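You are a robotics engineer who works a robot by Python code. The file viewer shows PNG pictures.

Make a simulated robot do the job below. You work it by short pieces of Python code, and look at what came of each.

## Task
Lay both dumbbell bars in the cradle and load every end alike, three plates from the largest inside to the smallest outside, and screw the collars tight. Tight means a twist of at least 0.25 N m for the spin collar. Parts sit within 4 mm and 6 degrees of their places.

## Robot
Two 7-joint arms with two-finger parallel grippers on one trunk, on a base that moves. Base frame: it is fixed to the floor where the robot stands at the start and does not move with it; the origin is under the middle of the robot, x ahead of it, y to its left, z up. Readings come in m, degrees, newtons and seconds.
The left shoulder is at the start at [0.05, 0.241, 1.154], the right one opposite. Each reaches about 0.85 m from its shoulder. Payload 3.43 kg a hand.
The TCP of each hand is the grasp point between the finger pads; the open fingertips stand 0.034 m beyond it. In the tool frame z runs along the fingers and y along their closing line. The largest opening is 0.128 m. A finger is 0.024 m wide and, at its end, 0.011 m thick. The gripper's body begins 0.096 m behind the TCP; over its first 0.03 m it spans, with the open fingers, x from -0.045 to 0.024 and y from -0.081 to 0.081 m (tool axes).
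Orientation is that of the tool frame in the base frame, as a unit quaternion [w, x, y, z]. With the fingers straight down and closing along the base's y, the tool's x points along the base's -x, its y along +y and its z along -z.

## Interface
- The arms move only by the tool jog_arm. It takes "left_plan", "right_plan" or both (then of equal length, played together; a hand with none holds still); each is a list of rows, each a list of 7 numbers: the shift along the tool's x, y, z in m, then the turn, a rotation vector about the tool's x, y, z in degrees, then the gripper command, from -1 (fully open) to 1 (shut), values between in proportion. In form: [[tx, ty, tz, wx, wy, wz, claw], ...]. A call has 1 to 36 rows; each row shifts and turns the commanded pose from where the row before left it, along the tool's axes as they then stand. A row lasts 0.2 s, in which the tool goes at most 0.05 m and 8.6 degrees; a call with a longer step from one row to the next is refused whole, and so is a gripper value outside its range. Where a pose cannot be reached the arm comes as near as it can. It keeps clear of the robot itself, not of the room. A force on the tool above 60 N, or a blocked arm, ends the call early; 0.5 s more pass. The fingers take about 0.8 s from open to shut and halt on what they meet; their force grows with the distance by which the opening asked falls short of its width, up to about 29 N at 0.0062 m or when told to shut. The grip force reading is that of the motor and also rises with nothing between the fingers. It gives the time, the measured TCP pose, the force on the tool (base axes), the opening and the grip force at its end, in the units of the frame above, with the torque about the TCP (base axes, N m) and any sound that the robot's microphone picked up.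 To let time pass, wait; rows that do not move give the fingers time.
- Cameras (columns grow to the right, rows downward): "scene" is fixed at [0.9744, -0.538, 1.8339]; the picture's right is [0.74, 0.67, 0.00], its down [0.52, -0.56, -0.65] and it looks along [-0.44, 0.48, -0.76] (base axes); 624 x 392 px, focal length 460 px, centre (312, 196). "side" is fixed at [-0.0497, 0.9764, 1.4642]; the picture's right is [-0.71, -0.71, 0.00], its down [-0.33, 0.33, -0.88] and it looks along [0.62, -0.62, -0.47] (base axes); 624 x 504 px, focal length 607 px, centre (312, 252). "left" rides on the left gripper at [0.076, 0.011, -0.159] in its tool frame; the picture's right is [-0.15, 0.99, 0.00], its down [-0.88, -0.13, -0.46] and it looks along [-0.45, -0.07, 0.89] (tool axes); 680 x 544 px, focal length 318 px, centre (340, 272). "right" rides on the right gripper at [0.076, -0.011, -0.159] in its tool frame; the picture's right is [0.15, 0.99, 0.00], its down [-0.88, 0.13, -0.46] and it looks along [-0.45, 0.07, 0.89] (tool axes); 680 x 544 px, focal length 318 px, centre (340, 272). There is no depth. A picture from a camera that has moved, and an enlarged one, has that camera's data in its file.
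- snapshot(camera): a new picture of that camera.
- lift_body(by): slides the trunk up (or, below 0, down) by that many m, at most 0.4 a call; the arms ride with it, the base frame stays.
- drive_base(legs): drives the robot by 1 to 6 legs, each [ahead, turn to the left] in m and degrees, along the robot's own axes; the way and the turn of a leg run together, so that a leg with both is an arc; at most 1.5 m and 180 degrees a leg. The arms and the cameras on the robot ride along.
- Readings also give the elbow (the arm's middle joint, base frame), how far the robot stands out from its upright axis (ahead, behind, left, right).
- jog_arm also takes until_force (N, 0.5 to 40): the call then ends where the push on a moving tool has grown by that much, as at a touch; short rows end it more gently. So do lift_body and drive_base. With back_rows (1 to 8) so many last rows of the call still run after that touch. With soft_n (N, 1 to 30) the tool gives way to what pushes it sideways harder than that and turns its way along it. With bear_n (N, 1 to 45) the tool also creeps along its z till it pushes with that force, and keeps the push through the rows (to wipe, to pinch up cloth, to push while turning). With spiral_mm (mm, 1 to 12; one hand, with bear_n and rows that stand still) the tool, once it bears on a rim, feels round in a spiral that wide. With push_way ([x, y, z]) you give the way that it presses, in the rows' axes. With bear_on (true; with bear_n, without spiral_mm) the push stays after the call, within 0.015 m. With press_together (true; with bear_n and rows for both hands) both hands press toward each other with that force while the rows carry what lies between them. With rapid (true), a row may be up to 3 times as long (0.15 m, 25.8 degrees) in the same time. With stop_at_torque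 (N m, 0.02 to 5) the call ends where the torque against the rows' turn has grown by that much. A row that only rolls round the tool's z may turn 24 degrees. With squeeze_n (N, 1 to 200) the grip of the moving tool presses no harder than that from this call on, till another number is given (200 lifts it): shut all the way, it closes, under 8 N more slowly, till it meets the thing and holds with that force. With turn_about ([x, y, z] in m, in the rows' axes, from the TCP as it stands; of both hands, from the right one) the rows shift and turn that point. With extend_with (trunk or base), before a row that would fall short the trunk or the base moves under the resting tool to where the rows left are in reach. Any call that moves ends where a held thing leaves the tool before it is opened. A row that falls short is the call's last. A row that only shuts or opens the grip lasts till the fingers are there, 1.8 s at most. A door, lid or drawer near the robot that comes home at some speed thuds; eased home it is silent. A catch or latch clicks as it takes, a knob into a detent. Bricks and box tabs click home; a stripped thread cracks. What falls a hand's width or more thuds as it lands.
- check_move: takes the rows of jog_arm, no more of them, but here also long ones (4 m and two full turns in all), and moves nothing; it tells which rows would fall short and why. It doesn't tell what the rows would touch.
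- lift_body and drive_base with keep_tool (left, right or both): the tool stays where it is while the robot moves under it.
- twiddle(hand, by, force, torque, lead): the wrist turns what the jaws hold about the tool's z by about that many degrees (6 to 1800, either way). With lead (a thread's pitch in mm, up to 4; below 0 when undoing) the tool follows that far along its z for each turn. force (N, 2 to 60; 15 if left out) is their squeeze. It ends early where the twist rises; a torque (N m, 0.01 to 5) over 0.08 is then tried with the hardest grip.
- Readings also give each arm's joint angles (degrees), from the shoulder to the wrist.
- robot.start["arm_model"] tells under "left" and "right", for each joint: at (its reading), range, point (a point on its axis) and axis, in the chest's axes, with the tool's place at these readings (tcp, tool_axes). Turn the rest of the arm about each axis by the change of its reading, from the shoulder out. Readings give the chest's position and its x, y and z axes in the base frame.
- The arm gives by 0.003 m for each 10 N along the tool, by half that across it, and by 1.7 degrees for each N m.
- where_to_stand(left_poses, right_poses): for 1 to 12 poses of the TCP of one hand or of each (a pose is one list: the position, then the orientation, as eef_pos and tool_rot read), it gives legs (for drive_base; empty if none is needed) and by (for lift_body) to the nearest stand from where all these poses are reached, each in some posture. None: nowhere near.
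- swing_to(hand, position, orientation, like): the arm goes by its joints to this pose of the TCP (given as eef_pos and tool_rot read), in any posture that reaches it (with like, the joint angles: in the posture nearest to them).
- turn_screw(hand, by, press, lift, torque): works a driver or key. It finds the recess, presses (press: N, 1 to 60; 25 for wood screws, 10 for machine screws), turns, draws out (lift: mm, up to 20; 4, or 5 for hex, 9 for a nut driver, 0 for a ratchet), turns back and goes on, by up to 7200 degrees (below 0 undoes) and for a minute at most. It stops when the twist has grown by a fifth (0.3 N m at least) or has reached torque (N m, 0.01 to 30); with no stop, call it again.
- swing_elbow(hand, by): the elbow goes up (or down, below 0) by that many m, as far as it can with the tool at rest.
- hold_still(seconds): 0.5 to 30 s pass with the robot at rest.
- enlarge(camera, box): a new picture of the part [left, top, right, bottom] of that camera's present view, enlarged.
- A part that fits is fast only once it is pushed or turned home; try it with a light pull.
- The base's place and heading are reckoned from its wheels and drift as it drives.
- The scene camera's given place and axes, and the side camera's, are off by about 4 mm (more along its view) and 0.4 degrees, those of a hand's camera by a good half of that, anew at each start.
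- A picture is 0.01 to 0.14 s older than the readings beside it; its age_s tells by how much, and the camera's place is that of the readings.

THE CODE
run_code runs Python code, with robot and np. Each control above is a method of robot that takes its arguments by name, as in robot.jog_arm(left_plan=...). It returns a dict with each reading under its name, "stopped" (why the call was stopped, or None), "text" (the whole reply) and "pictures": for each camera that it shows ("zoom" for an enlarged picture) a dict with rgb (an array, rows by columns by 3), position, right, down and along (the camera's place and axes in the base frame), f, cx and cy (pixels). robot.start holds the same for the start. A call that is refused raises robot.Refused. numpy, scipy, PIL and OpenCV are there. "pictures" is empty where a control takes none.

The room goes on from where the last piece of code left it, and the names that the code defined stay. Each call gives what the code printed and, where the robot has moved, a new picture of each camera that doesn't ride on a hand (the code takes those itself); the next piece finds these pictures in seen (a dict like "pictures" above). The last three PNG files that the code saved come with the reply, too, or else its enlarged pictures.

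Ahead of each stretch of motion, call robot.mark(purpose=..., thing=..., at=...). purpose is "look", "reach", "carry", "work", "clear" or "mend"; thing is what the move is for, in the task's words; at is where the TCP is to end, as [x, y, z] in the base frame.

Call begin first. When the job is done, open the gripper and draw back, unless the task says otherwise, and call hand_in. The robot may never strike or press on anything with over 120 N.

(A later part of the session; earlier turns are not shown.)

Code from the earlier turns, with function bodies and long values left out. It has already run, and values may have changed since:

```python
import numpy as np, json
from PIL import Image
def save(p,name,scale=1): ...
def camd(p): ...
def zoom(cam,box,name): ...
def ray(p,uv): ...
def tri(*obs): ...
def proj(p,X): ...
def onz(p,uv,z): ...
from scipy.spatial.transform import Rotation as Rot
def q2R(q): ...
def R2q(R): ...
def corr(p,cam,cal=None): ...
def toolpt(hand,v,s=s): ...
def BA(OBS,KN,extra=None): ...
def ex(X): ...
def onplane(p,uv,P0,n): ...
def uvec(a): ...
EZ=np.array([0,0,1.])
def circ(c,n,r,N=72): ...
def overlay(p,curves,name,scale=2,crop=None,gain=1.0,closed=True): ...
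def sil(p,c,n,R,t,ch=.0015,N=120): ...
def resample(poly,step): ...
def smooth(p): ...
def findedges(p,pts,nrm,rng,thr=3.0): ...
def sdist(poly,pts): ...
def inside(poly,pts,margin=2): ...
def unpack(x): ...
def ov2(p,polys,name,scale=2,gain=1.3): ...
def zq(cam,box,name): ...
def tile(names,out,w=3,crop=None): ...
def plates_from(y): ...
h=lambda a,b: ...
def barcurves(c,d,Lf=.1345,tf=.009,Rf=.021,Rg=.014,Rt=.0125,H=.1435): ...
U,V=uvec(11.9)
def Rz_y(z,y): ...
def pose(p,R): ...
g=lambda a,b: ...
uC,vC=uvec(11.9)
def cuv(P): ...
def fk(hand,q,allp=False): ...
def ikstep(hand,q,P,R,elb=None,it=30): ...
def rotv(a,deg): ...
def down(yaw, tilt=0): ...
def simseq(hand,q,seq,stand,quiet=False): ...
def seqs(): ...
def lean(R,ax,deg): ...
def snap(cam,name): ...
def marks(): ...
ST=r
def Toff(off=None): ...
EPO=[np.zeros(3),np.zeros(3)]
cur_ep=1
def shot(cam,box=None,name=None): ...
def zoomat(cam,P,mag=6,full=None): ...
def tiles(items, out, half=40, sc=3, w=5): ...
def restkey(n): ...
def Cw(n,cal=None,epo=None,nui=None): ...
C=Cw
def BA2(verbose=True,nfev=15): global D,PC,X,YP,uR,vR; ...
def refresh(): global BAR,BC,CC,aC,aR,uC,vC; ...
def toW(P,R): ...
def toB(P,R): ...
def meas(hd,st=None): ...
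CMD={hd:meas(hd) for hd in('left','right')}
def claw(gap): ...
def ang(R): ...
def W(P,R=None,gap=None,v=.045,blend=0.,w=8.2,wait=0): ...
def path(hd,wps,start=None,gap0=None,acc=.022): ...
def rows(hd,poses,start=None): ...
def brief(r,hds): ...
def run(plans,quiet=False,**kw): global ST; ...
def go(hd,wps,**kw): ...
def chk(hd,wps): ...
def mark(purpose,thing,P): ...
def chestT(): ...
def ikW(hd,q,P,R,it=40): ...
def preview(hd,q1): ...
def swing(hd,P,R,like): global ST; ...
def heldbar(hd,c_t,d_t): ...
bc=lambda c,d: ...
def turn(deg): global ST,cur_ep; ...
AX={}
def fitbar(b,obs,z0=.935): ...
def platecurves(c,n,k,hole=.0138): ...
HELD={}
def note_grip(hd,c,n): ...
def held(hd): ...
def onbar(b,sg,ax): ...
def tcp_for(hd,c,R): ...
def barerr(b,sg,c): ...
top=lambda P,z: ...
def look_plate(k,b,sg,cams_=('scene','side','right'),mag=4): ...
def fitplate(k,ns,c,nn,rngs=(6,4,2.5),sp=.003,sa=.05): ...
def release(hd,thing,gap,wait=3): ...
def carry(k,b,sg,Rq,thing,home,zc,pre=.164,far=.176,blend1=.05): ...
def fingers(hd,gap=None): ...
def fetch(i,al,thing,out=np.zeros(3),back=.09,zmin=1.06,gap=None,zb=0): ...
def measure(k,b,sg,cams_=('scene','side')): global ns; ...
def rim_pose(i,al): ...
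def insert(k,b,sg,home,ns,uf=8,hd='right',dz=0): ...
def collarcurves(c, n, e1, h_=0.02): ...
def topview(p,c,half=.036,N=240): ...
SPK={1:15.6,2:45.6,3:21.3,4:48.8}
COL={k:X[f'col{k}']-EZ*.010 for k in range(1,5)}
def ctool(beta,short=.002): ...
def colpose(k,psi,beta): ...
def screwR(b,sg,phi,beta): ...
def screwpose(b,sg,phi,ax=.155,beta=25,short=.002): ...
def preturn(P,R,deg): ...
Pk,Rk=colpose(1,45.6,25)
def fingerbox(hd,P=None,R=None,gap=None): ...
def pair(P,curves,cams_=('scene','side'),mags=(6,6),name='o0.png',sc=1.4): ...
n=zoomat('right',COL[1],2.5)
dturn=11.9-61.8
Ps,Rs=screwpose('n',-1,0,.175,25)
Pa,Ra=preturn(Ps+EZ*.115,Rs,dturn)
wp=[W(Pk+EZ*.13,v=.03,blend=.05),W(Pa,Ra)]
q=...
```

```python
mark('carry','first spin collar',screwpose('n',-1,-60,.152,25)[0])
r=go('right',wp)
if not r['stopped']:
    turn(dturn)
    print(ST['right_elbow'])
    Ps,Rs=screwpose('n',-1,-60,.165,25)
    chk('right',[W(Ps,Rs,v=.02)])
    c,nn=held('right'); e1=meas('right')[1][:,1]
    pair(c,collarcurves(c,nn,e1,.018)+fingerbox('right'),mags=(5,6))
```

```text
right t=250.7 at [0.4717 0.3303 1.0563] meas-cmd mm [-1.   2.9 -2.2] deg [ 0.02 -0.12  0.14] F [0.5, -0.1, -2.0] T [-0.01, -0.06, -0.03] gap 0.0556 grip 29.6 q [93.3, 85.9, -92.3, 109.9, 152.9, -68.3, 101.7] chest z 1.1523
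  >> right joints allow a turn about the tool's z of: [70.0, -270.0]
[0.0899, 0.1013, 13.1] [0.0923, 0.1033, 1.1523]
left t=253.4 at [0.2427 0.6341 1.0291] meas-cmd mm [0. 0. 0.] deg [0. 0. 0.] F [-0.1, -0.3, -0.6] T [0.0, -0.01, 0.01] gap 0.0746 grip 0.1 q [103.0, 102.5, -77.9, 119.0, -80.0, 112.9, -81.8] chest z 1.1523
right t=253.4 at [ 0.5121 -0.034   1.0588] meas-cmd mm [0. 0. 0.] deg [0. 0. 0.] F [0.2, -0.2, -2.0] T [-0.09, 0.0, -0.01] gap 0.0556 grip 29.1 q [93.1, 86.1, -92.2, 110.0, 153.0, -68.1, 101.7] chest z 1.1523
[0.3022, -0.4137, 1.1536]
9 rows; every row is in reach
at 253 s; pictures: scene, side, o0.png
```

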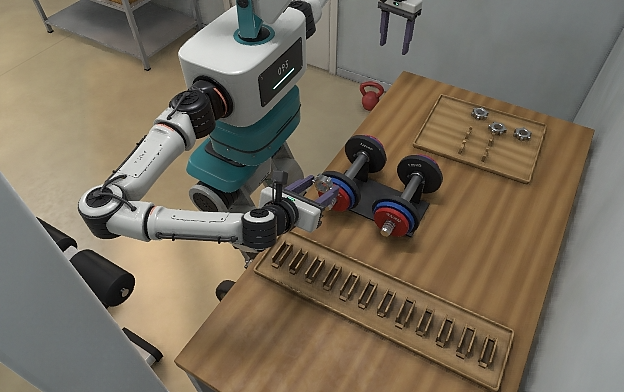

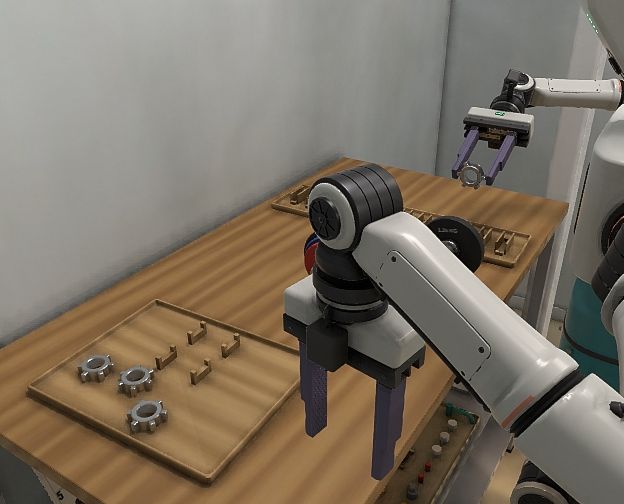

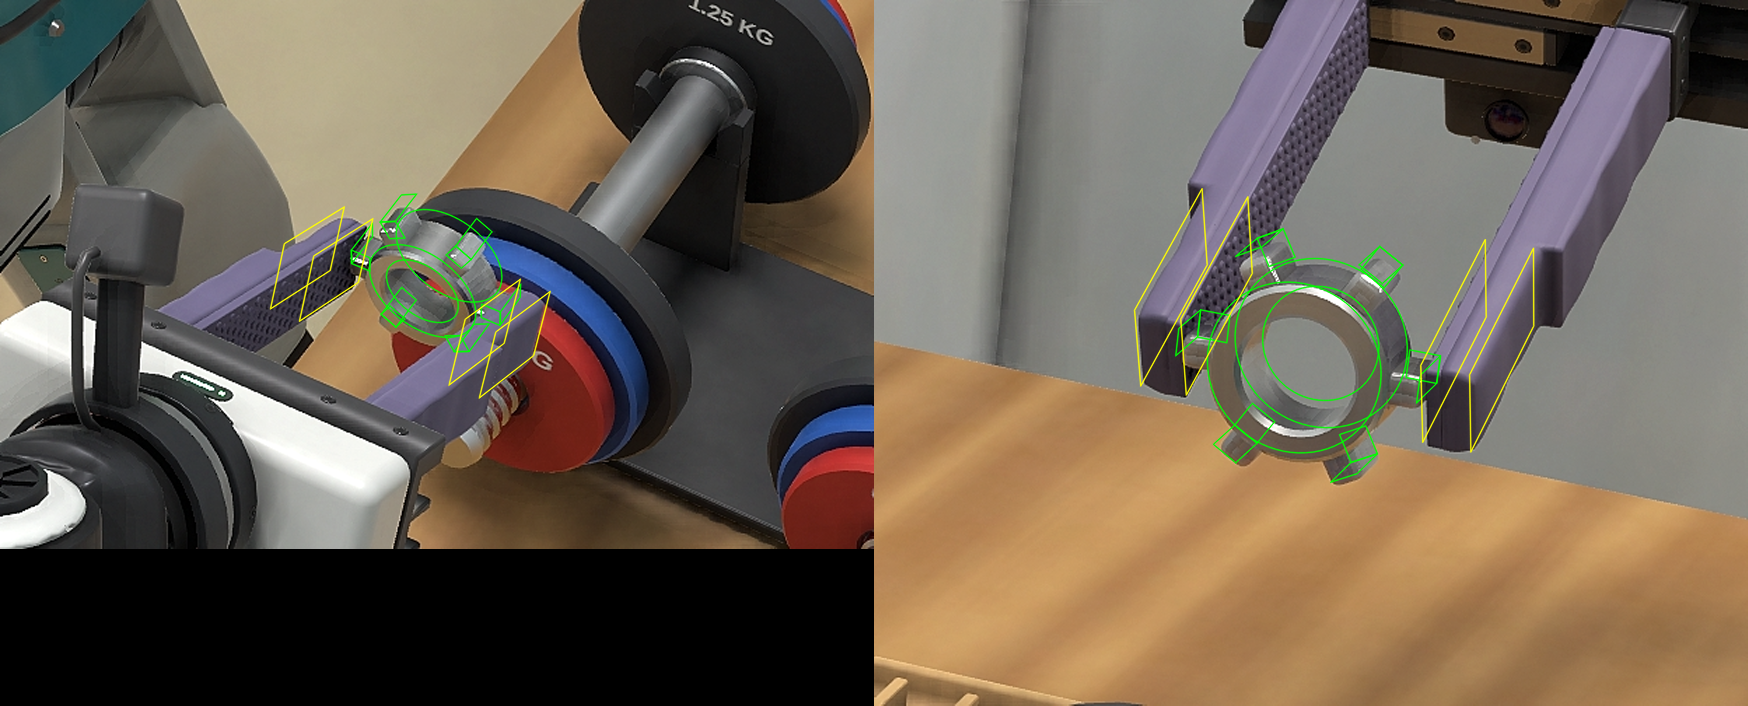

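```python
BODY=np.array([[x,y,z] for x in(-.024,.024) for y in(-.066,.066) for z in(-.096,-.141)]+[[-.046,y,z] for y in(-.021,.021) for z in(-.098,-.145)]+[[.1,y,-.155] for y in(-.03,.03)])
def lowest(P,R): return (P+BODY@R.T)[:,2].min()
for be in(25,15,10): print(be,[round((lowest(*screwpose('n',-1,ph,.15,be))-.881)*1000) for ph in(0,20,30,40,50,60,65,70)])
PkL,RkL=colpose(3,51.3,25)
Ps,Rs=screwpose('n',-1,-60,.166,25)
pl=path('left',[W(PkL-RkL[:,2]*.085,RkL,blend=.035),W(PkL-RkL[:,2]*.02,v=.015,wait=1)]); pr=path('right',[W(Ps,Rs,v=.015,w=6,wait=1)])
n=max(len(pl),len(pr)); pl+=[pl[-1]]*(n-len(pl)); pr+=[pr[-1]]*(n-len(pr))
t=robot.check_move(left_plan=rows('left',pl),right_plan=rows('right',pr))['text']; print(n,t)
if 'fall' not in t and 'short' not in t:
    mark('reach','second spin collar',PkL)
    run({'left':pl,'right':pr}); print(ST['right_elbow'],ST['left_elbow'])
    pair(COL[3]+EZ*.025,fingerbox('left'),name='o1.png',sc=1.1)
    c,nn=held('right'); print(barerr('n',-1,c)); cR=pair(c,collarcurves(c,nn,meas('right')[1][:,1],.018)+[(x,(0,160,255)) for x in bc(*AX['n'])],cams_=('scene','right'),mags=(6,3))
```

```text
25 [62, 55, 45, 32, 21, 10, 5, 1]
15 [40, 34, 27, 17, 8, 0, -3, -6]
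10 [28, 23, 17, 8, 0, -6, -8, -10]
15 every row is in reach
left t=258.8 at [0.6357 0.6447 0.9109] meas-cmd mm [-0.1  0.7 -0.3] deg [ 0.17  0.05 -0.21] F [-0.2, -0.1, -0.1] T [-0.06, 0.0, 0.0] gap 0.0746 grip 0.0 q [87.7, 42.6, -89.7, 65.6, -113.5, 76.3, -116.3] chest z 1.1444
right t=258.8 at [ 0.4978 -0.0382  0.9376] meas-cmd mm [ 0.1 -1.3 -1.4] deg [-0.15  0.11 -0.06] F [0.1, -0.2, -1.7] T [-0.06, -0.01, 0.0] gap 0.0556 grip 29.4 q [119.5, 102.0, -147.8, 120.8, 165.0, -39.7, 9.6] chest z 1.1444
  >> left joints allow a turn about the tool's z of: [50.0, -300.0] | right joints allow a turn about the tool's z of: [160.0, -230.0]
[0.2245, -0.4273, 1.1031] [0.2791, 0.5932, 1.1348]
[ -0.2  -1.5 167.3]
at 259 s; pictures: scene, side, o1.png, o0.png
```

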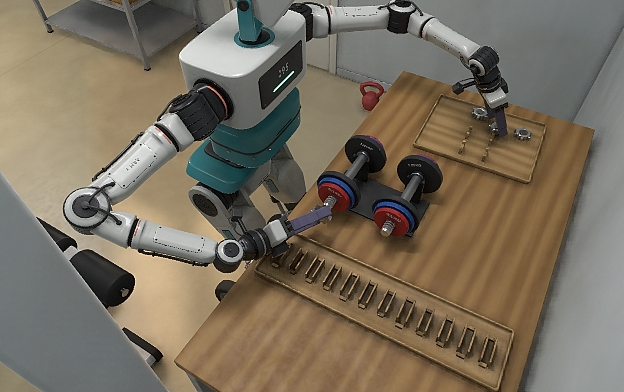

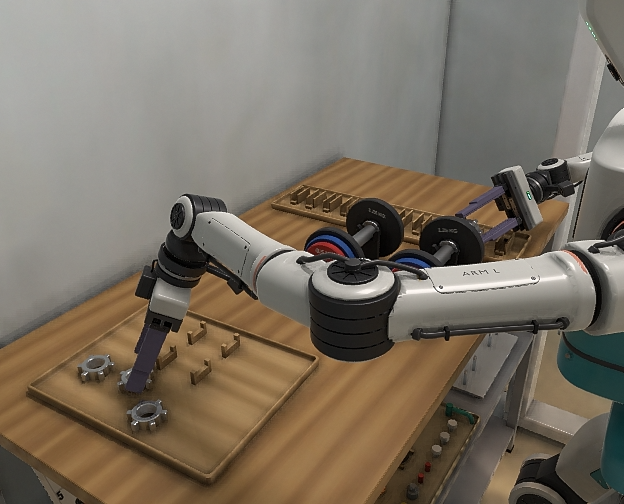

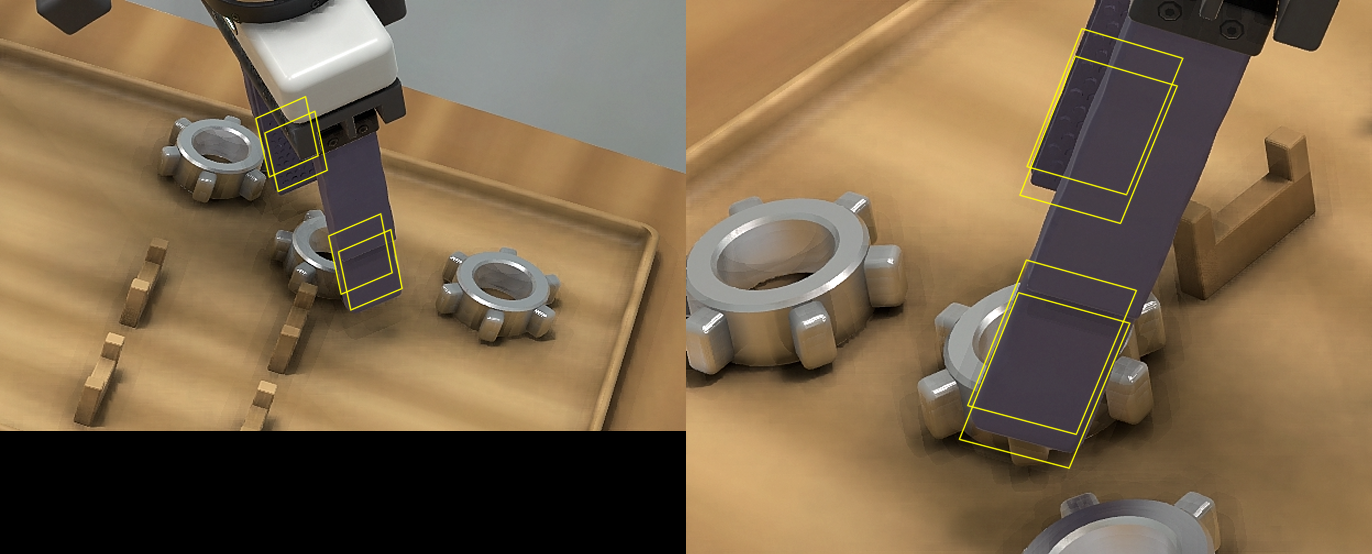

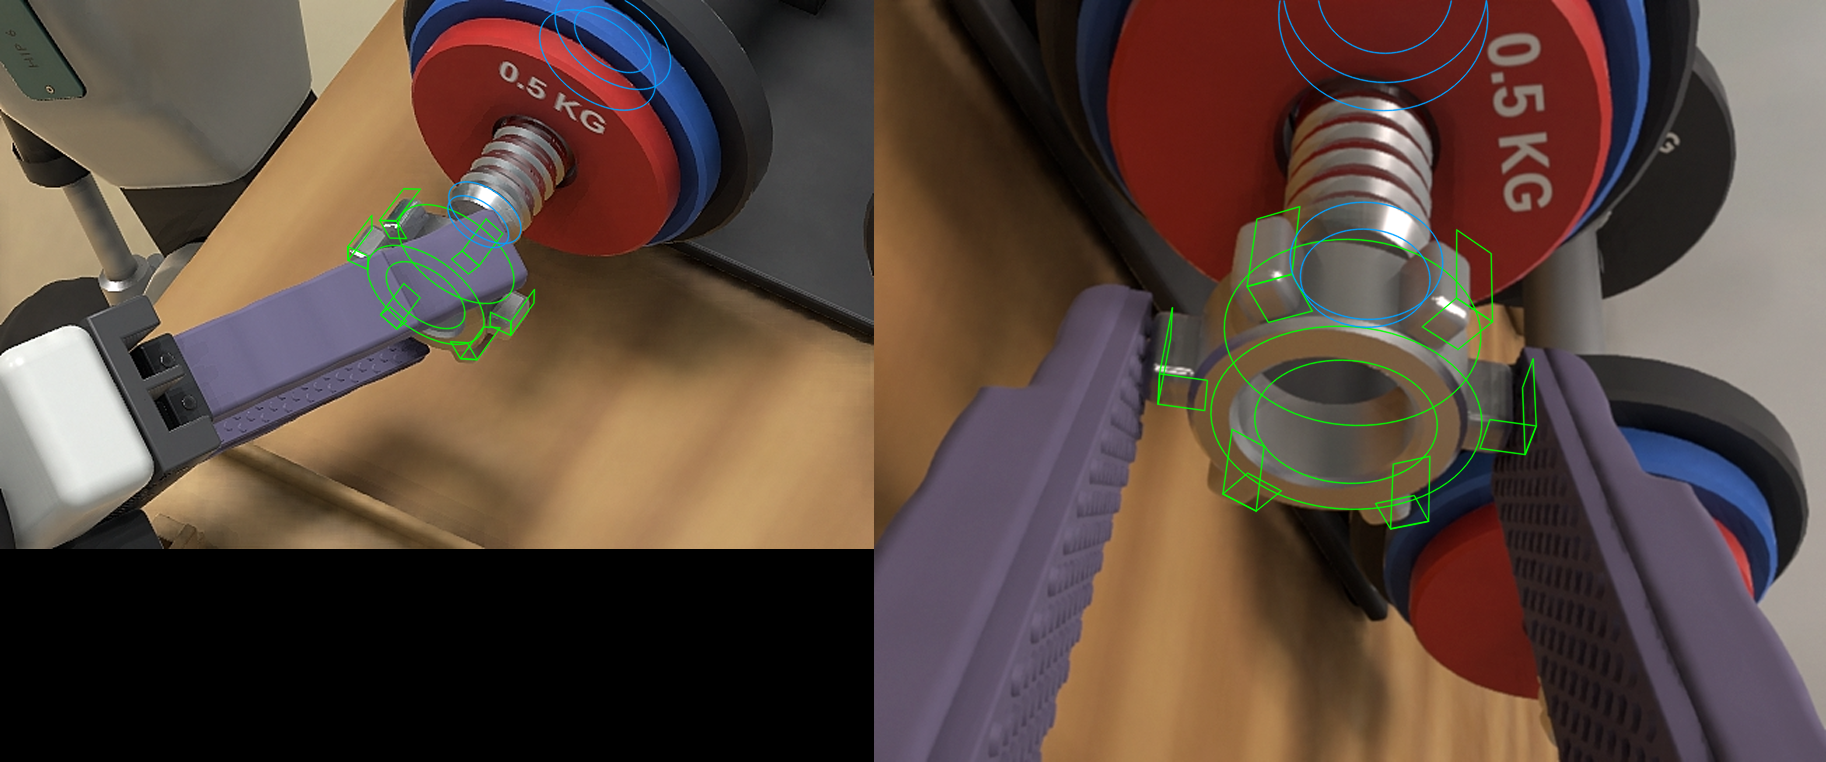

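```python
Ps2=screwpose('n',-1,-60,.159,25)[0]+EZ*.0022
pl=path('left',[W(PkL-EZ*.001,v=.008),W(PkL-EZ*.001,gap=0,wait=3)]); pr=path('right',[W(Ps2,v=.003)])
run({'left':pl,'right':pr}); HELD['left']=[ctool(25),RkL.T@EZ]
mark('work','first spin collar',screwpose('n',-1,-60,.145,25)[0])
d=AX['n'][1]
r=go('right',[W(Ps2+d*.016,v=.002)],until_force=4)
c,nn=held('right'); print(barerr('n',-1,c)); cR=pair(c,collarcurves(c,nn,meas('right')[1][:,1],.018)+[(x,(0,160,255)) for x in bc(*AX['n'])],cams_=('scene','right'),mags=(6,3))
```

```text
left t=261.0 at [0.6407 0.65   0.8934] meas-cmd mm [-0.4 -0.6  1.3] deg [ 0.27  0.1  -0.18] F [0.1, -0.7, -0.6] T [0.04, 0.03, 0.0] gap 0.0555 grip 29.4 q [88.4, 41.4, -94.2, 62.4, -111.2, 72.6, -116.9] chest z 1.1411
right t=261.0 at [ 0.4953 -0.0296  0.9397] meas-cmd mm [-1.   0.4 -1.5] deg [ 0.03  0.25 -0.11] F [0.5, -0.4, -2.1] T [-0.07, 0.02, -0.04] gap 0.0556 grip 28.8 q [119.9, 101.6, -147.8, 122.2, 164.9, -38.3, 10.5] chest z 1.1411
  >> left_mean force: [-0.08, 0.14, 0.54] | right_mean force: [0.1, -0.14, -1.36] | left joints allow a turn about the tool's z of: [50.0, -300.0] | right joints allow a turn about the tool's z of: [160.0, -230.0]
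right t=263.2 at [ 0.4945 -0.0165  0.9404] meas-cmd mm [ 1.5 -2.1 -0.8] deg [0.05 0.11 0.05] F [-0.2, -0.8, 1.2] T [-0.06, 0.0, 0.06] gap 0.0556 grip 28.9 q [120.4, 100.6, -147.7, 124.5, 164.8, -35.6, 11.7] chest z 1.1323
  >> right joints allow a turn about the tool's z of: [0.0, 0.0] | stopped in row 8 (right hand): the force on the tool changed by as much as was asked; the commanded pose now lies on the row's line, as far along as the tool got
STOPPED: stopped in row 8 (right hand): the force on the tool changed by as much as was asked; the commanded pose now lies on the row's line, as far along as the tool got
[  1.    1.4 145.4]
at 263 s; pictures: scene, side, o0.png
```

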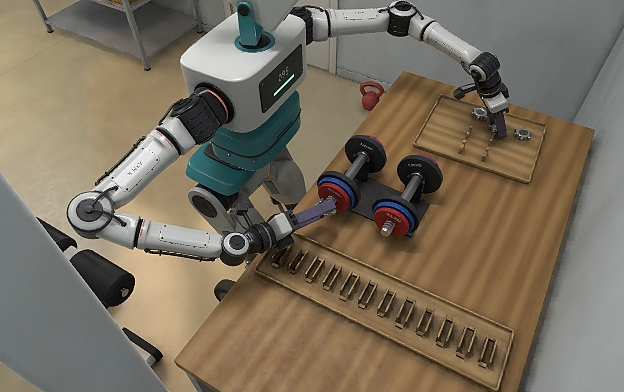

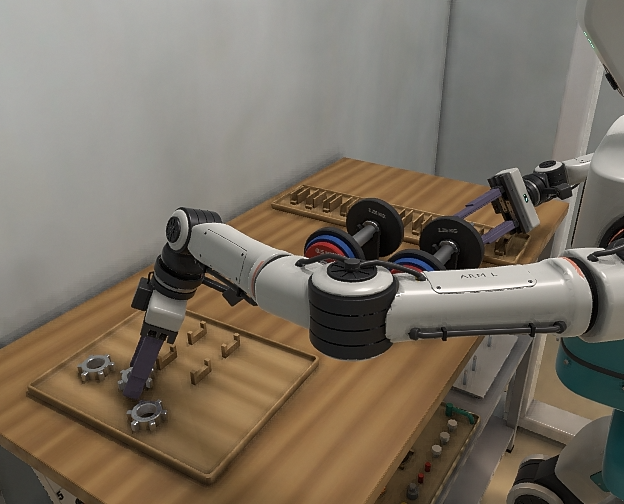

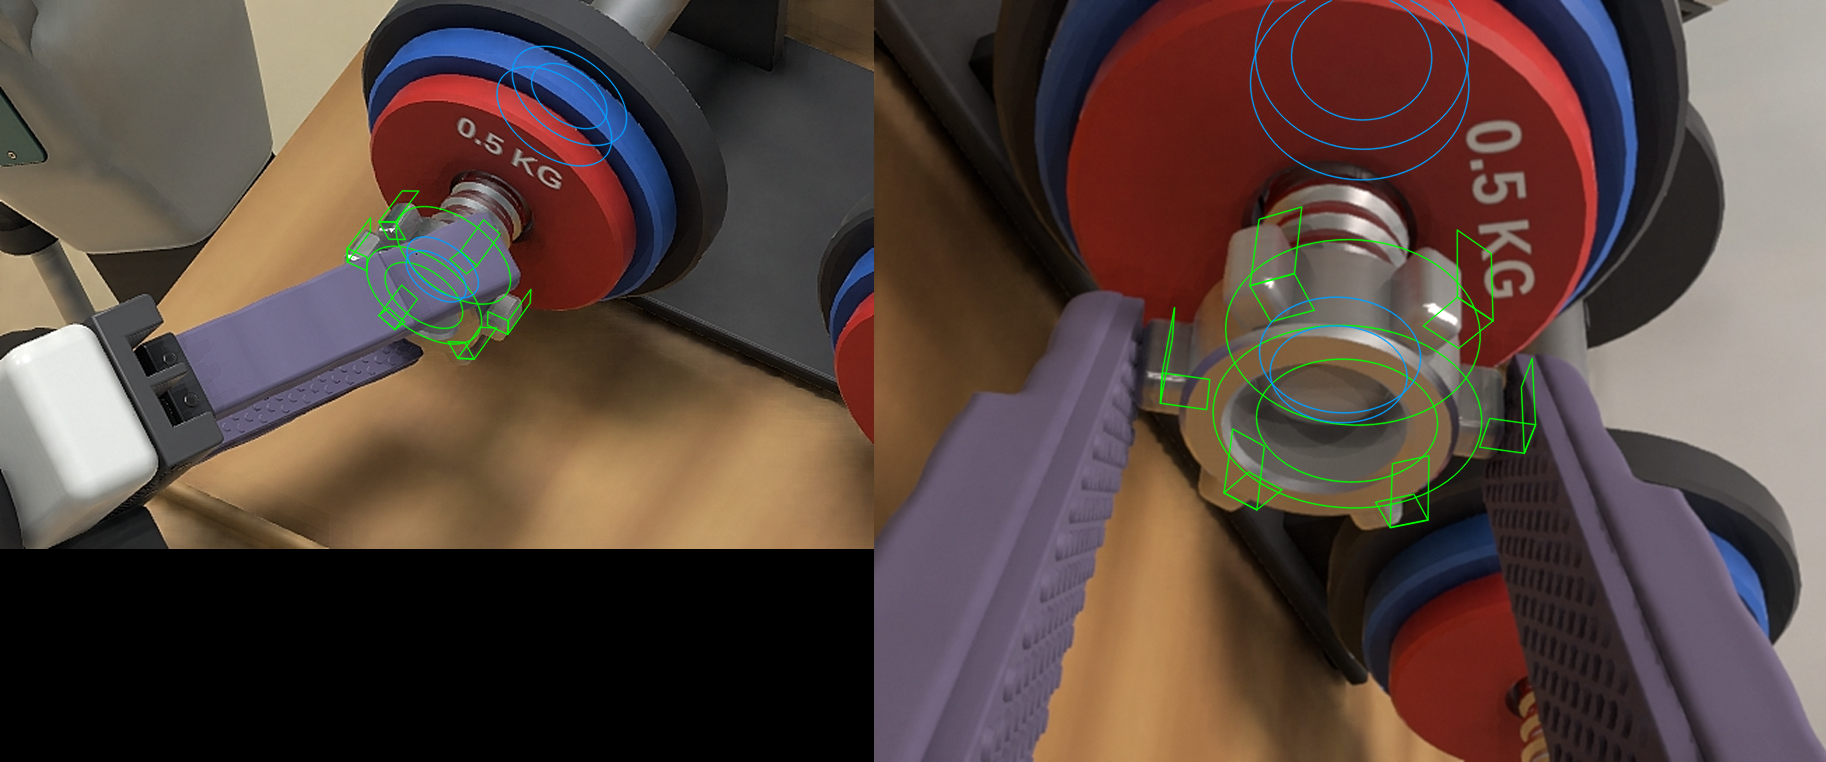

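```python
def ftbar(hd,b,sg,r=None):
    r=r or ST; Ro,_=Toff(EPO[cur_ep]); Fv=Ro@np.array(r.get(hd+'_mean force',r[hd+'_ft_force'])); T=Ro@np.array(r[hd+'_ft_torque']); P,R=meas(hd,r); c=P+R@HELD[hd][0]; inw=-sg*AX[b][1]
    Tc=T+np.cross(P-c,Fv)
    return dict(push=round(float(-Fv@inw),1),Fu=round(float(Fv@uC),1),Fz=round(float(Fv[2]),1),twist=round(float(-Tc@inw),3),pos=barerr(b,sg,c).tolist())
CMD['right']=(Ps2+d*.0136,Rs)
P0=CMD['right'][0]+EZ*.0008
r=go('right',[W(P0,v=.002),W(P0+d*.012,v=.002)],until_force=6)
print(ftbar('right','n',-1))
```

```text
right t=264.7 at [ 0.4944 -0.0164  0.9406] meas-cmd mm [  3.4 -11.4  -1.4] deg [-0.17  0.45 -0.26] F [-0.2, 0.2, -4.0] T [-0.08, 0.0, -0.1] gap 0.0556 grip 29.0 q [119.6, 100.9, -146.7, 125.0, 164.0, -35.1, 12.8] chest z 1.1322
  >> right hand out of reach, approached as far as the arm can: row 4 (row 4: joint 3, 5 at its end (1 is at the shoulder); short by 0.004 m and 0.0 degrees) | right joints allow a turn about the tool's z of: [160.0, -180.0] | stopped in row 5 (right hand): the force on the tool changed by as much as was asked; the commanded pose now lies on the row's line, as far along as the tool got
STOPPED: stopped in row 5 (right hand): the force on the tool changed by as much as was asked; the commanded pose now lies on the row's line, as far along as the tool got
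{'push': -0.2, 'Fu': -0.2, 'Fz': -4.0, 'twist': 0.017, 'pos': [1.1, 1.5, 145.3]}
at 265 s; pictures: scene, side
```

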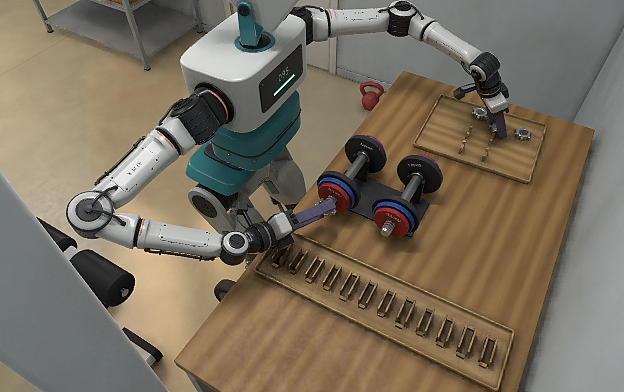

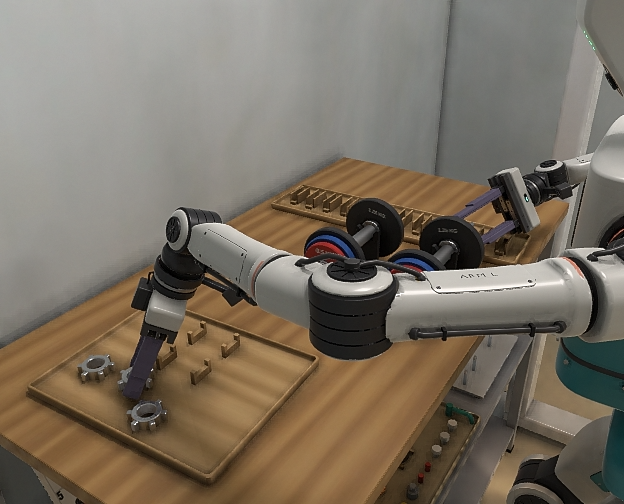

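```python
CMD['right']=(Ps2+d*.0136+EZ*.0008,Rs)
SC={'right':dict(b='n',sg=-1,ax=.1454,phi=-60.,beta=25,lat=uC*.0005+EZ*.0019,up=.001,short=.002)}
def spose(hd,phi=None,ax=None,beta=None):
    S=SC[hd]; phi=S['phi'] if phi is None else phi; ax=S['ax'] if ax is None else ax; beta=S['beta'] if beta is None else beta
    P,R=screwpose(S['b'],S['sg'],phi,ax,beta,S['short']); up=rotv(-S['sg']*AX[S['b']][1],phi)@EZ
    return P+S['lat']+up*S['up'],R
def ease(total,step):
    n=int(np.ceil(abs(total)/step+1)); w=np.ones(n); w[0]=w[-1]=.5; return np.cumsum(w)/w.sum()
def stroke(hd,phi1,dax,gap,step=8.3):
    S=SC[hd]; return [(*spose(hd,S['phi']+(phi1-S['phi'])*f,S['ax']-dax*f),gap) for f in ease(phi1-S['phi'],step)]
p=stroke('right',60,0,0,step=7)
print(robot.check_move(right_plan=rows('right',p))['text'])
be=np.radians(25)
r=run({'right':p},bear_n=4,push_way=[float(np.sin(be)),0,float(np.cos(be))])
print(ftbar('right','n',-1))
c,nn=held('right'); cR=pair(c,collarcurves(c,nn,meas('right')[1][:,1],.018)+[(x,(0,160,255)) for x in bc(*AX['n'])],cams_=('scene','right'),mags=(6,3))
```

```text
every row is in reach
right t=268.8 at [ 0.5088 -0.0107  0.9392] meas-cmd mm [-1.4  2.5 -2.2] deg [-0.16  0.25  0.09] F [-0.8, -2.7, -1.7] T [0.06, -0.03, 0.13] gap 0.0556 grip 29.1 q [77.6, 65.1, -99.4, 86.5, 165.1, -83.8, 132.5] chest z 1.1322
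  >> right joints allow a turn about the tool's z of: [30.0, -340.0]
{'push': 2.5, 'Fu': -1.3, 'Fz': -1.7, 'twist': 0.034, 'pos': [0.5, 0.2, 142.7]}
at 270 s; pictures: scene, side, o0.png
```

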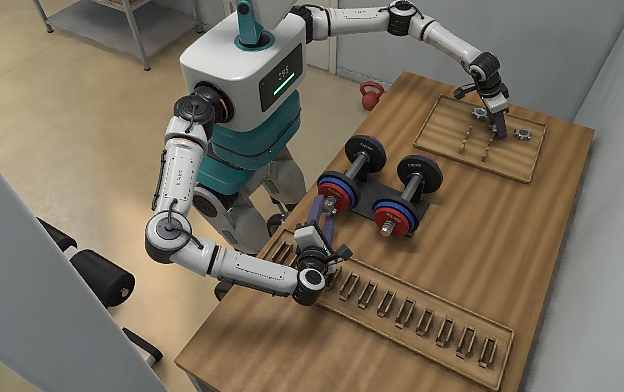

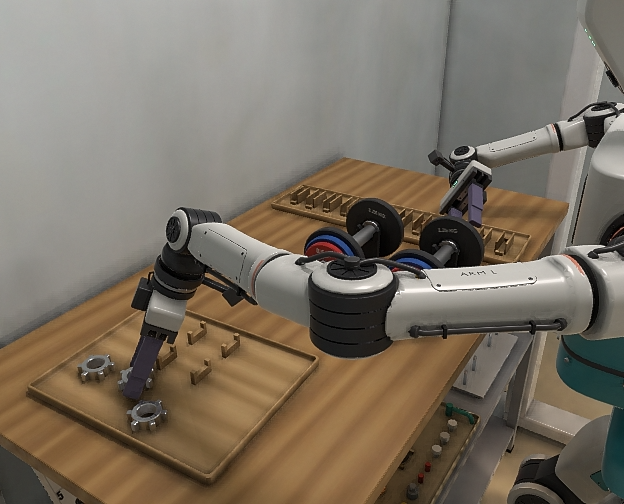

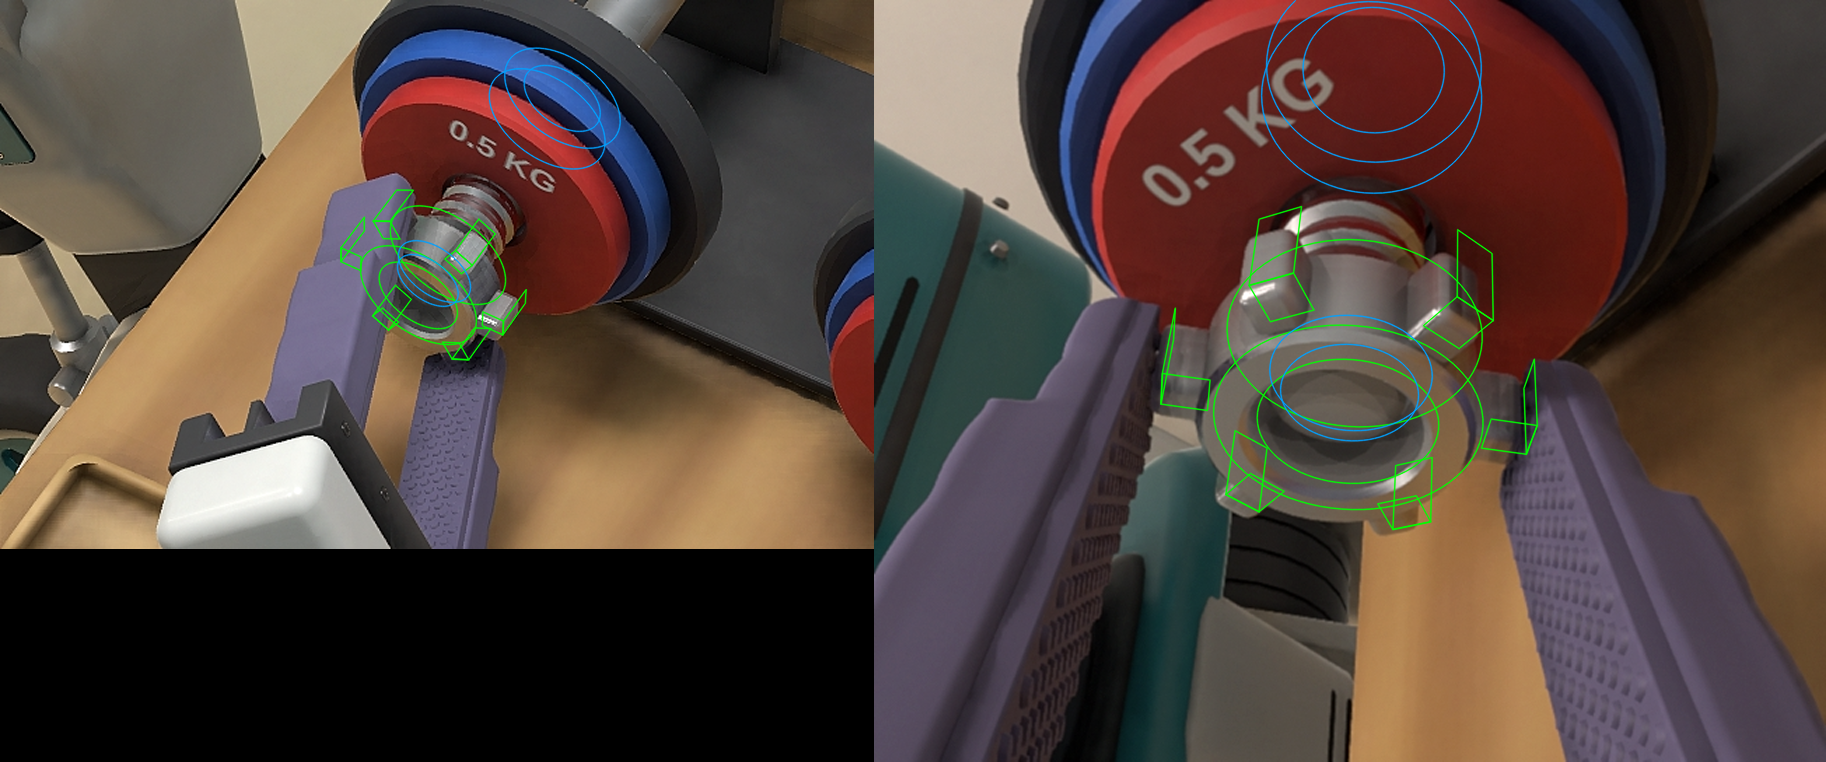

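```python
print(ST['right_elbow'],ST['left_elbow'])
SC['right'].update(phi=60.,ax=.1427)
def minnorm(hd,q,P,R):
    Pc,Rc=chestT(); P=Rc.T@(P-Pc); R=Rc.T@R; q=np.array(q,float)
    for k in range(8):
        T,RT,pts,axs=fk(hd,q,True); e=np.r_[P-T,.25*Rot.from_matrix(R@RT.T).as_rotvec()]; J=np.vstack([np.cross(axs,T-pts).T,.25*axs.T])
        q=q+np.degrees(J.T@np.linalg.solve(J@J.T+1e-6*np.eye(6),e))
    return q,(Rc@fk(hd,q,True)[2][3]+Pc)
for q0 in([77.6,65.1,-99.4,86.5,165.1,-83.8,132.5],[55,60,-68,86,152,-88,142],[40,54,-48,86,142,-91,148],[28,47,-32,86,133,-93,155]):
    q=q0; out=[]
    for ph in(60,40,20,0,-20,-40,-60):
        q,el=minnorm('right',q,*spose('right',ph,.135))
        if ph in(60,0,-60): print(ph,np.round(q),np.round([el@U,el@V,el[2]],3))
    print()
```

```text
[0.3931, -0.3564, 1.0945] [0.2833, 0.5883, 1.1279]
60 [ 78.  65. -99.  88. 165. -82. 133.] [ 0.321 -0.426  1.097]
0 [ 77.  83. -92. 113. 151. -55.  91.] [ 0.232 -0.462  1.118]
-60 [  71.   95. -103.  126.  181.  -32.   -3.] [ 0.17  -0.469  1.129]

60 [ 55.  63. -67.  88. 153. -86. 143.] [ 0.306 -0.423  1.048]
0 [ 45.  82. -58. 113. 146. -57.  95.] [ 0.226 -0.461  1.097]
-60 [ 37.  95. -70. 126. 187. -32.  -8.] [ 0.177 -0.468  1.141]

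60 [ 40.  59. -46.  88. 145. -90. 150.] [ 0.297 -0.412  1.009]
0 [ 21.  77. -30. 113. 139. -61. 101.] [ 0.22  -0.457  1.066]
-60 [ 12.  96. -47. 126. 192. -33. -13.] [ 0.185 -0.467  1.153]

60 [ 31.  52. -29.  88. 136. -96. 157.] [ 0.291 -0.393  0.97 ]
0 [  7.  62.  -6. 113. 124. -74. 113.] [ 0.213 -0.43   0.989]
-60 [-22.  43.  20. 126. 114. -61.  54.] [ 0.106 -0.375  0.919]
at 270 s; pictures: none, as the robot has not moved
```

```python
CMD['right']=(CMD['right'][0]+d*.0032,CMD['right'][1])
go('right',[W(CMD['right'][0],gap=.070,wait=1)])
r=robot.swing_elbow(hand='right',by=-.125); ST=r; brief(r,['right']); print(r['right_elbow'])
p=stroke('right',-60,0,.07)
S=SC['right']; S['phi']=-60.; p+=stroke('right',60,.002,0); S['phi']=60.
print(len(p),robot.check_move(right_plan=rows('right',p))['text'])
```

```text
right t=275.2 at [ 0.5091 -0.0101  0.9391] meas-cmd mm [-0.4 -0.  -2.3] deg [-0.14  0.44  0.08] F [-0.4, 0.0, 0.3] T [0.01, -0.02, 0.03] gap 0.0704 grip 0.1 q [73.4, 64.9, -94.4, 86.0, 163.2, -84.2, 133.7] chest z 1.1358
  >> left_mean force: [-0.34, -0.04, 0.25] | right_mean force: [-0.71, -1.21, -0.12] | right joints allow a turn about the tool's z of: [30.0, -340.0]
right t=277.2 at [ 0.509  -0.0103  0.9391] meas-cmd mm [-0.5 -0.2 -2.3] deg [-0.2   0.31 -0.19] F [-0.3, 0.3, 0.7] T [-0.02, -0.02, 0.01] gap 0.0704 grip 0.1 q [30.1, 52.0, -27.6, 86.5, 135.5, -97.6, 156.8] chest z 1.1331
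[0.3614, -0.3279, 0.9688]
32 every row is in reach
at 277 s; pictures: scene, side
```

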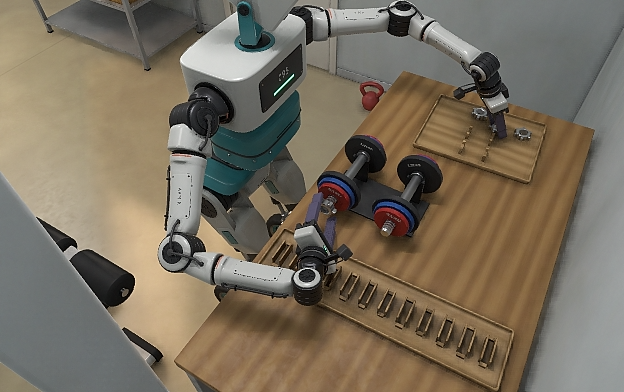

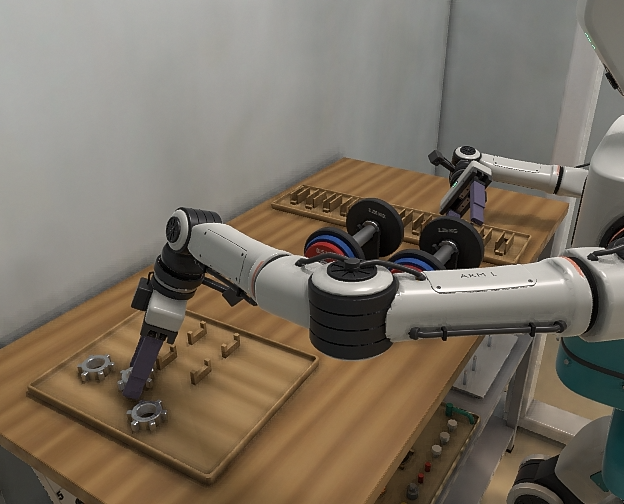

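```python
SC['left']=dict(b='n',sg=1,ax=.166,phi=-60.,beta=25,lat=np.zeros(3),up=0.,short=.002)
Ps,Rs=spose('left'); P0=CMD['left'][0]
pl=path('left',[W(P0+EZ*.075,v=.025,blend=.03),W(Ps+vC*.03+EZ*.025,Rs,blend=.02),W(Ps,v=.02,wait=1)])
print([round(lowest(p,R),3) for p,R,_ in pl])
pr=stroke('right',-60,0,.07)
n=max(len(pl),len(pr)); pl+=[pl[-1]]*(n-len(pl)); pr=[(*CMD['right'],.07)]*(n-len(pr)-1)+pr+[pr[-1]]
t=robot.check_move(left_plan=rows('left',pl),right_plan=rows('right',pr))['text']; print(n,t)
def ftool(hd):
    c,nn=held(hd); return c,collarcurves(c,nn,meas(hd)[1][:,1],.018)
if 'every row' in t:
    mark('carry','second spin collar',spose('left',ax=.145)[0])
    run({'left':pl,'right':pr}); SC['right']['phi']=-60.; print(ST['right_elbow'],ST['left_elbow'])
    c,cv=ftool('left'); print(barerr('n',1,c)); bl=[(x,(0,160,255)) for x in bc(*AX['n'])]
    pair(c,cv+bl,cams_=('scene','side'),mags=(6,6),name='o0.png'); pair(c,cv+bl,cams_=('left',),mags=(3,),name='o1.png')
```

```text
[np.float64(0.986), np.float64(1.011), np.float64(1.034), np.float64(1.046), np.float64(1.052), np.float64(1.054), np.float64(1.054), np.float64(1.05), np.float64(1.042), np.float64(1.033), np.float64(1.022), np.float64(1.011), np.float64(0.999), np.float64(0.986), np.float64(0.972), np.float64(0.959), np.float64(0.946), np.float64(0.934), np.float64(0.922), np.float64(0.912), np.float64(0.9), np.float64(0.891), np.float64(0.891)]
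23 every row is in reach
left t=281.9 at [0.4308 0.3482 0.939 ] meas-cmd mm [-2.   0.5  0. ] deg [ 0.5   0.09 -0.04] F [0.2, 0.5, -1.6] T [0.04, 0.04, -0.02] gap 0.0555 grip 29.4 q [64.7, 57.8, -81.6, 86.0, -23.7, 82.2, -40.0] chest z 1.1421
right t=281.9 at [ 0.4927 -0.0144  0.9404] meas-cmd mm [ 0.1 -0.2 -1. ] deg [-0.33  0.05 -0.09] F [-0.1, 0.2, 0.4] T [-0.04, 0.04, -0.03] gap 0.0704 grip 0.1 q [-21.5, 38.3, 21.5, 124.1, 111.8, -66.2, 53.4] chest z 1.1421
  >> left joints allow a turn about the tool's z of: [150.0, -240.0] | right joints allow a turn about the tool's z of: [160.0, -230.0]
[0.1717, -0.3308, 0.9132] [0.1917, 0.6295, 1.0681]
[ -1.8  -0.2 166.9]
at 282 s; pictures: scene, side, o0.png, o1.png
```

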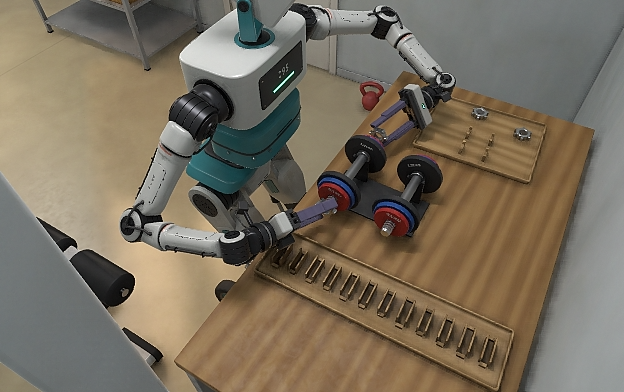

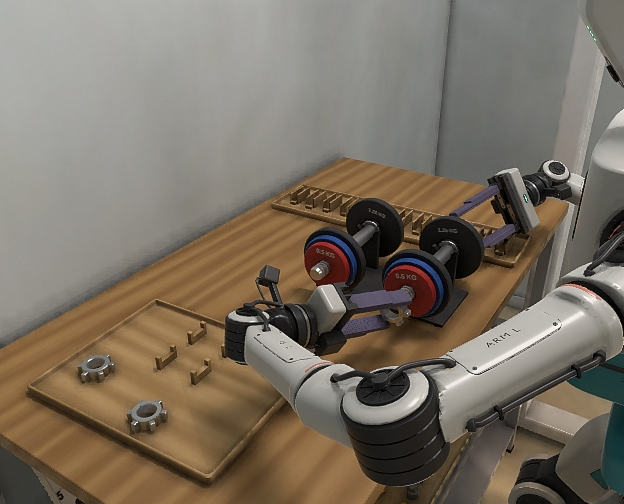

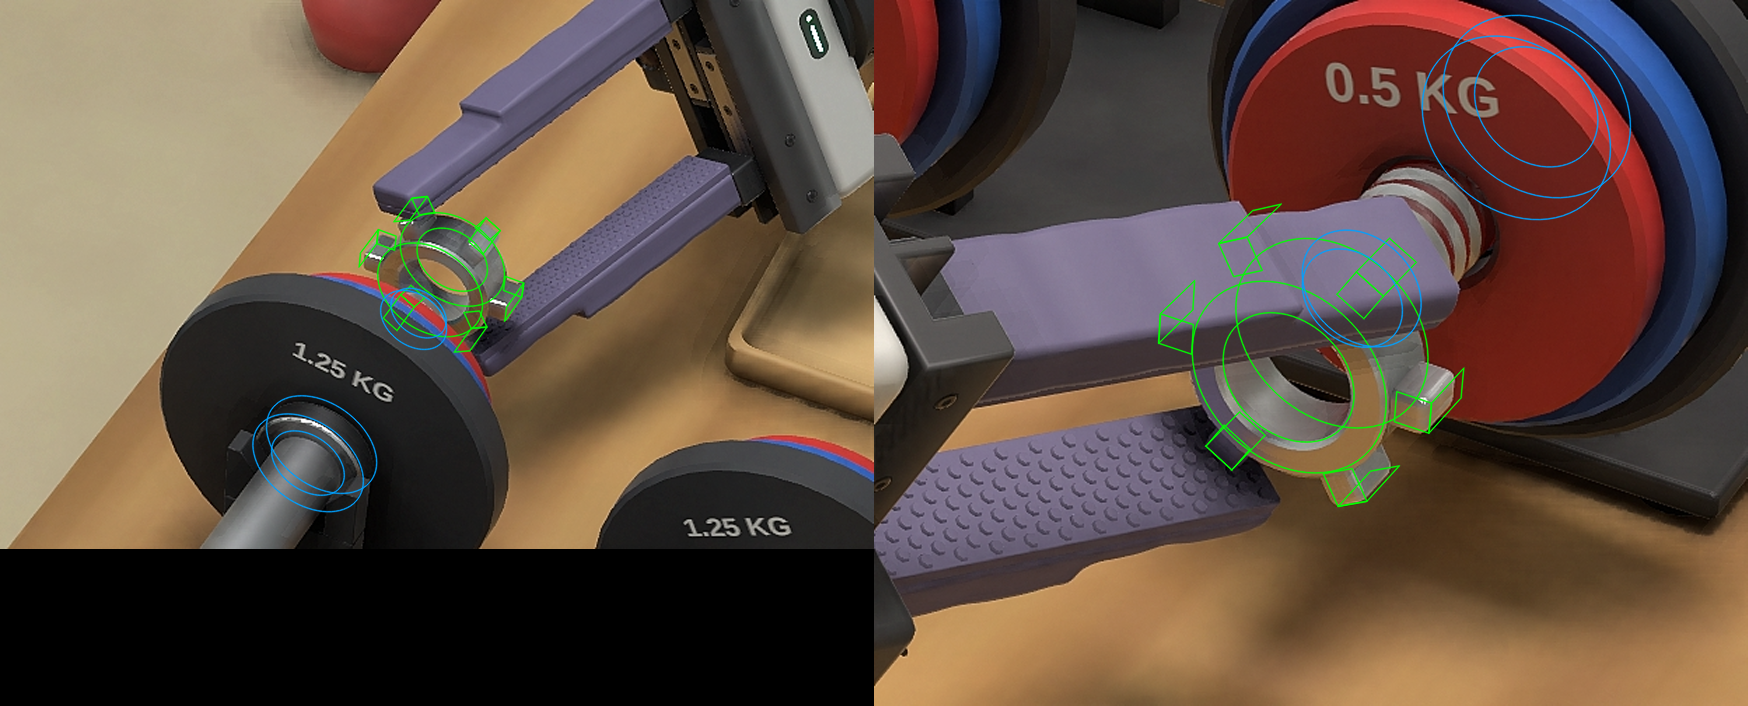

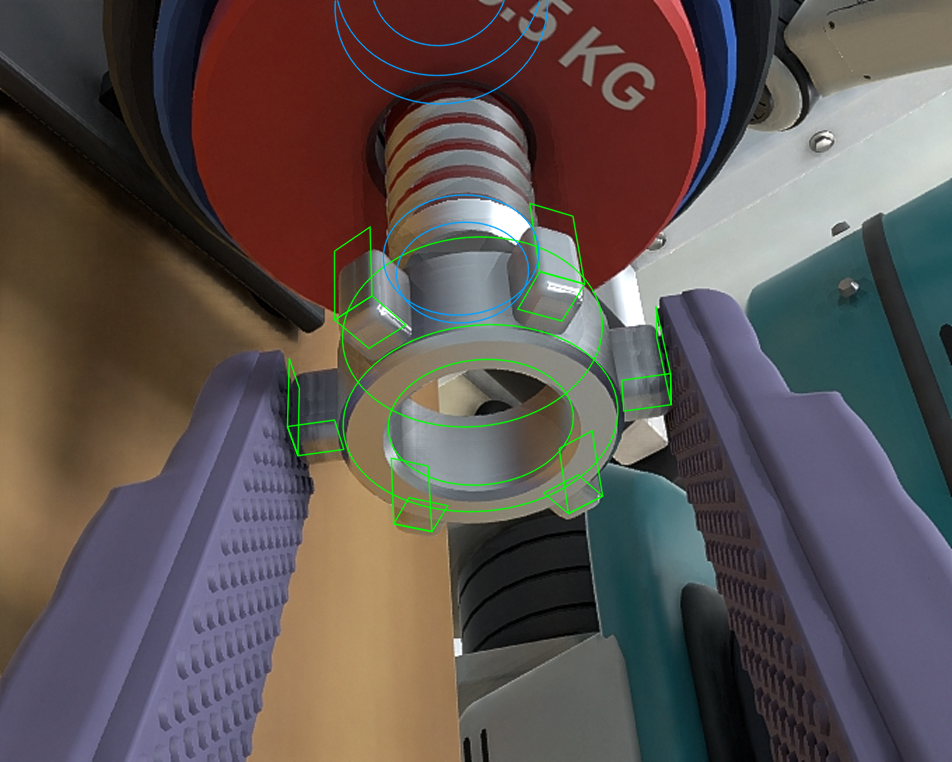

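```python
SC['left']['lat']=uC*.0013+EZ*.0005
mark('work','second spin collar',spose('left',ax=.143)[0])
r=go('left',[W(spose('left',ax=.158)[0],v=.004,blend=.002),W(spose('left',ax=.1425)[0],v=.0025)],until_force=6)
print(ftbar('left','n',1))
```

```text
left t=284.0 at [0.4372 0.3291 0.9409] meas-cmd mm [-1.7  4.1  1.4] deg [ 0.33 -0.05 -0.09] F [0.5, 4.3, 0.9] T [-0.04, 0.02, -0.11] gap 0.0555 grip 29.2 q [64.6, 55.9, -81.3, 87.5, -24.2, 79.2, -38.8] chest z 1.1421
  >> left joints allow a turn about the tool's z of: [150.0, -240.0]
{'push': 4.1, 'Fu': 1.3, 'Fz': 0.9, 'twist': 0.027, 'pos': [0.4, 1.8, 146.9]}
at 284 s; pictures: scene, side
```

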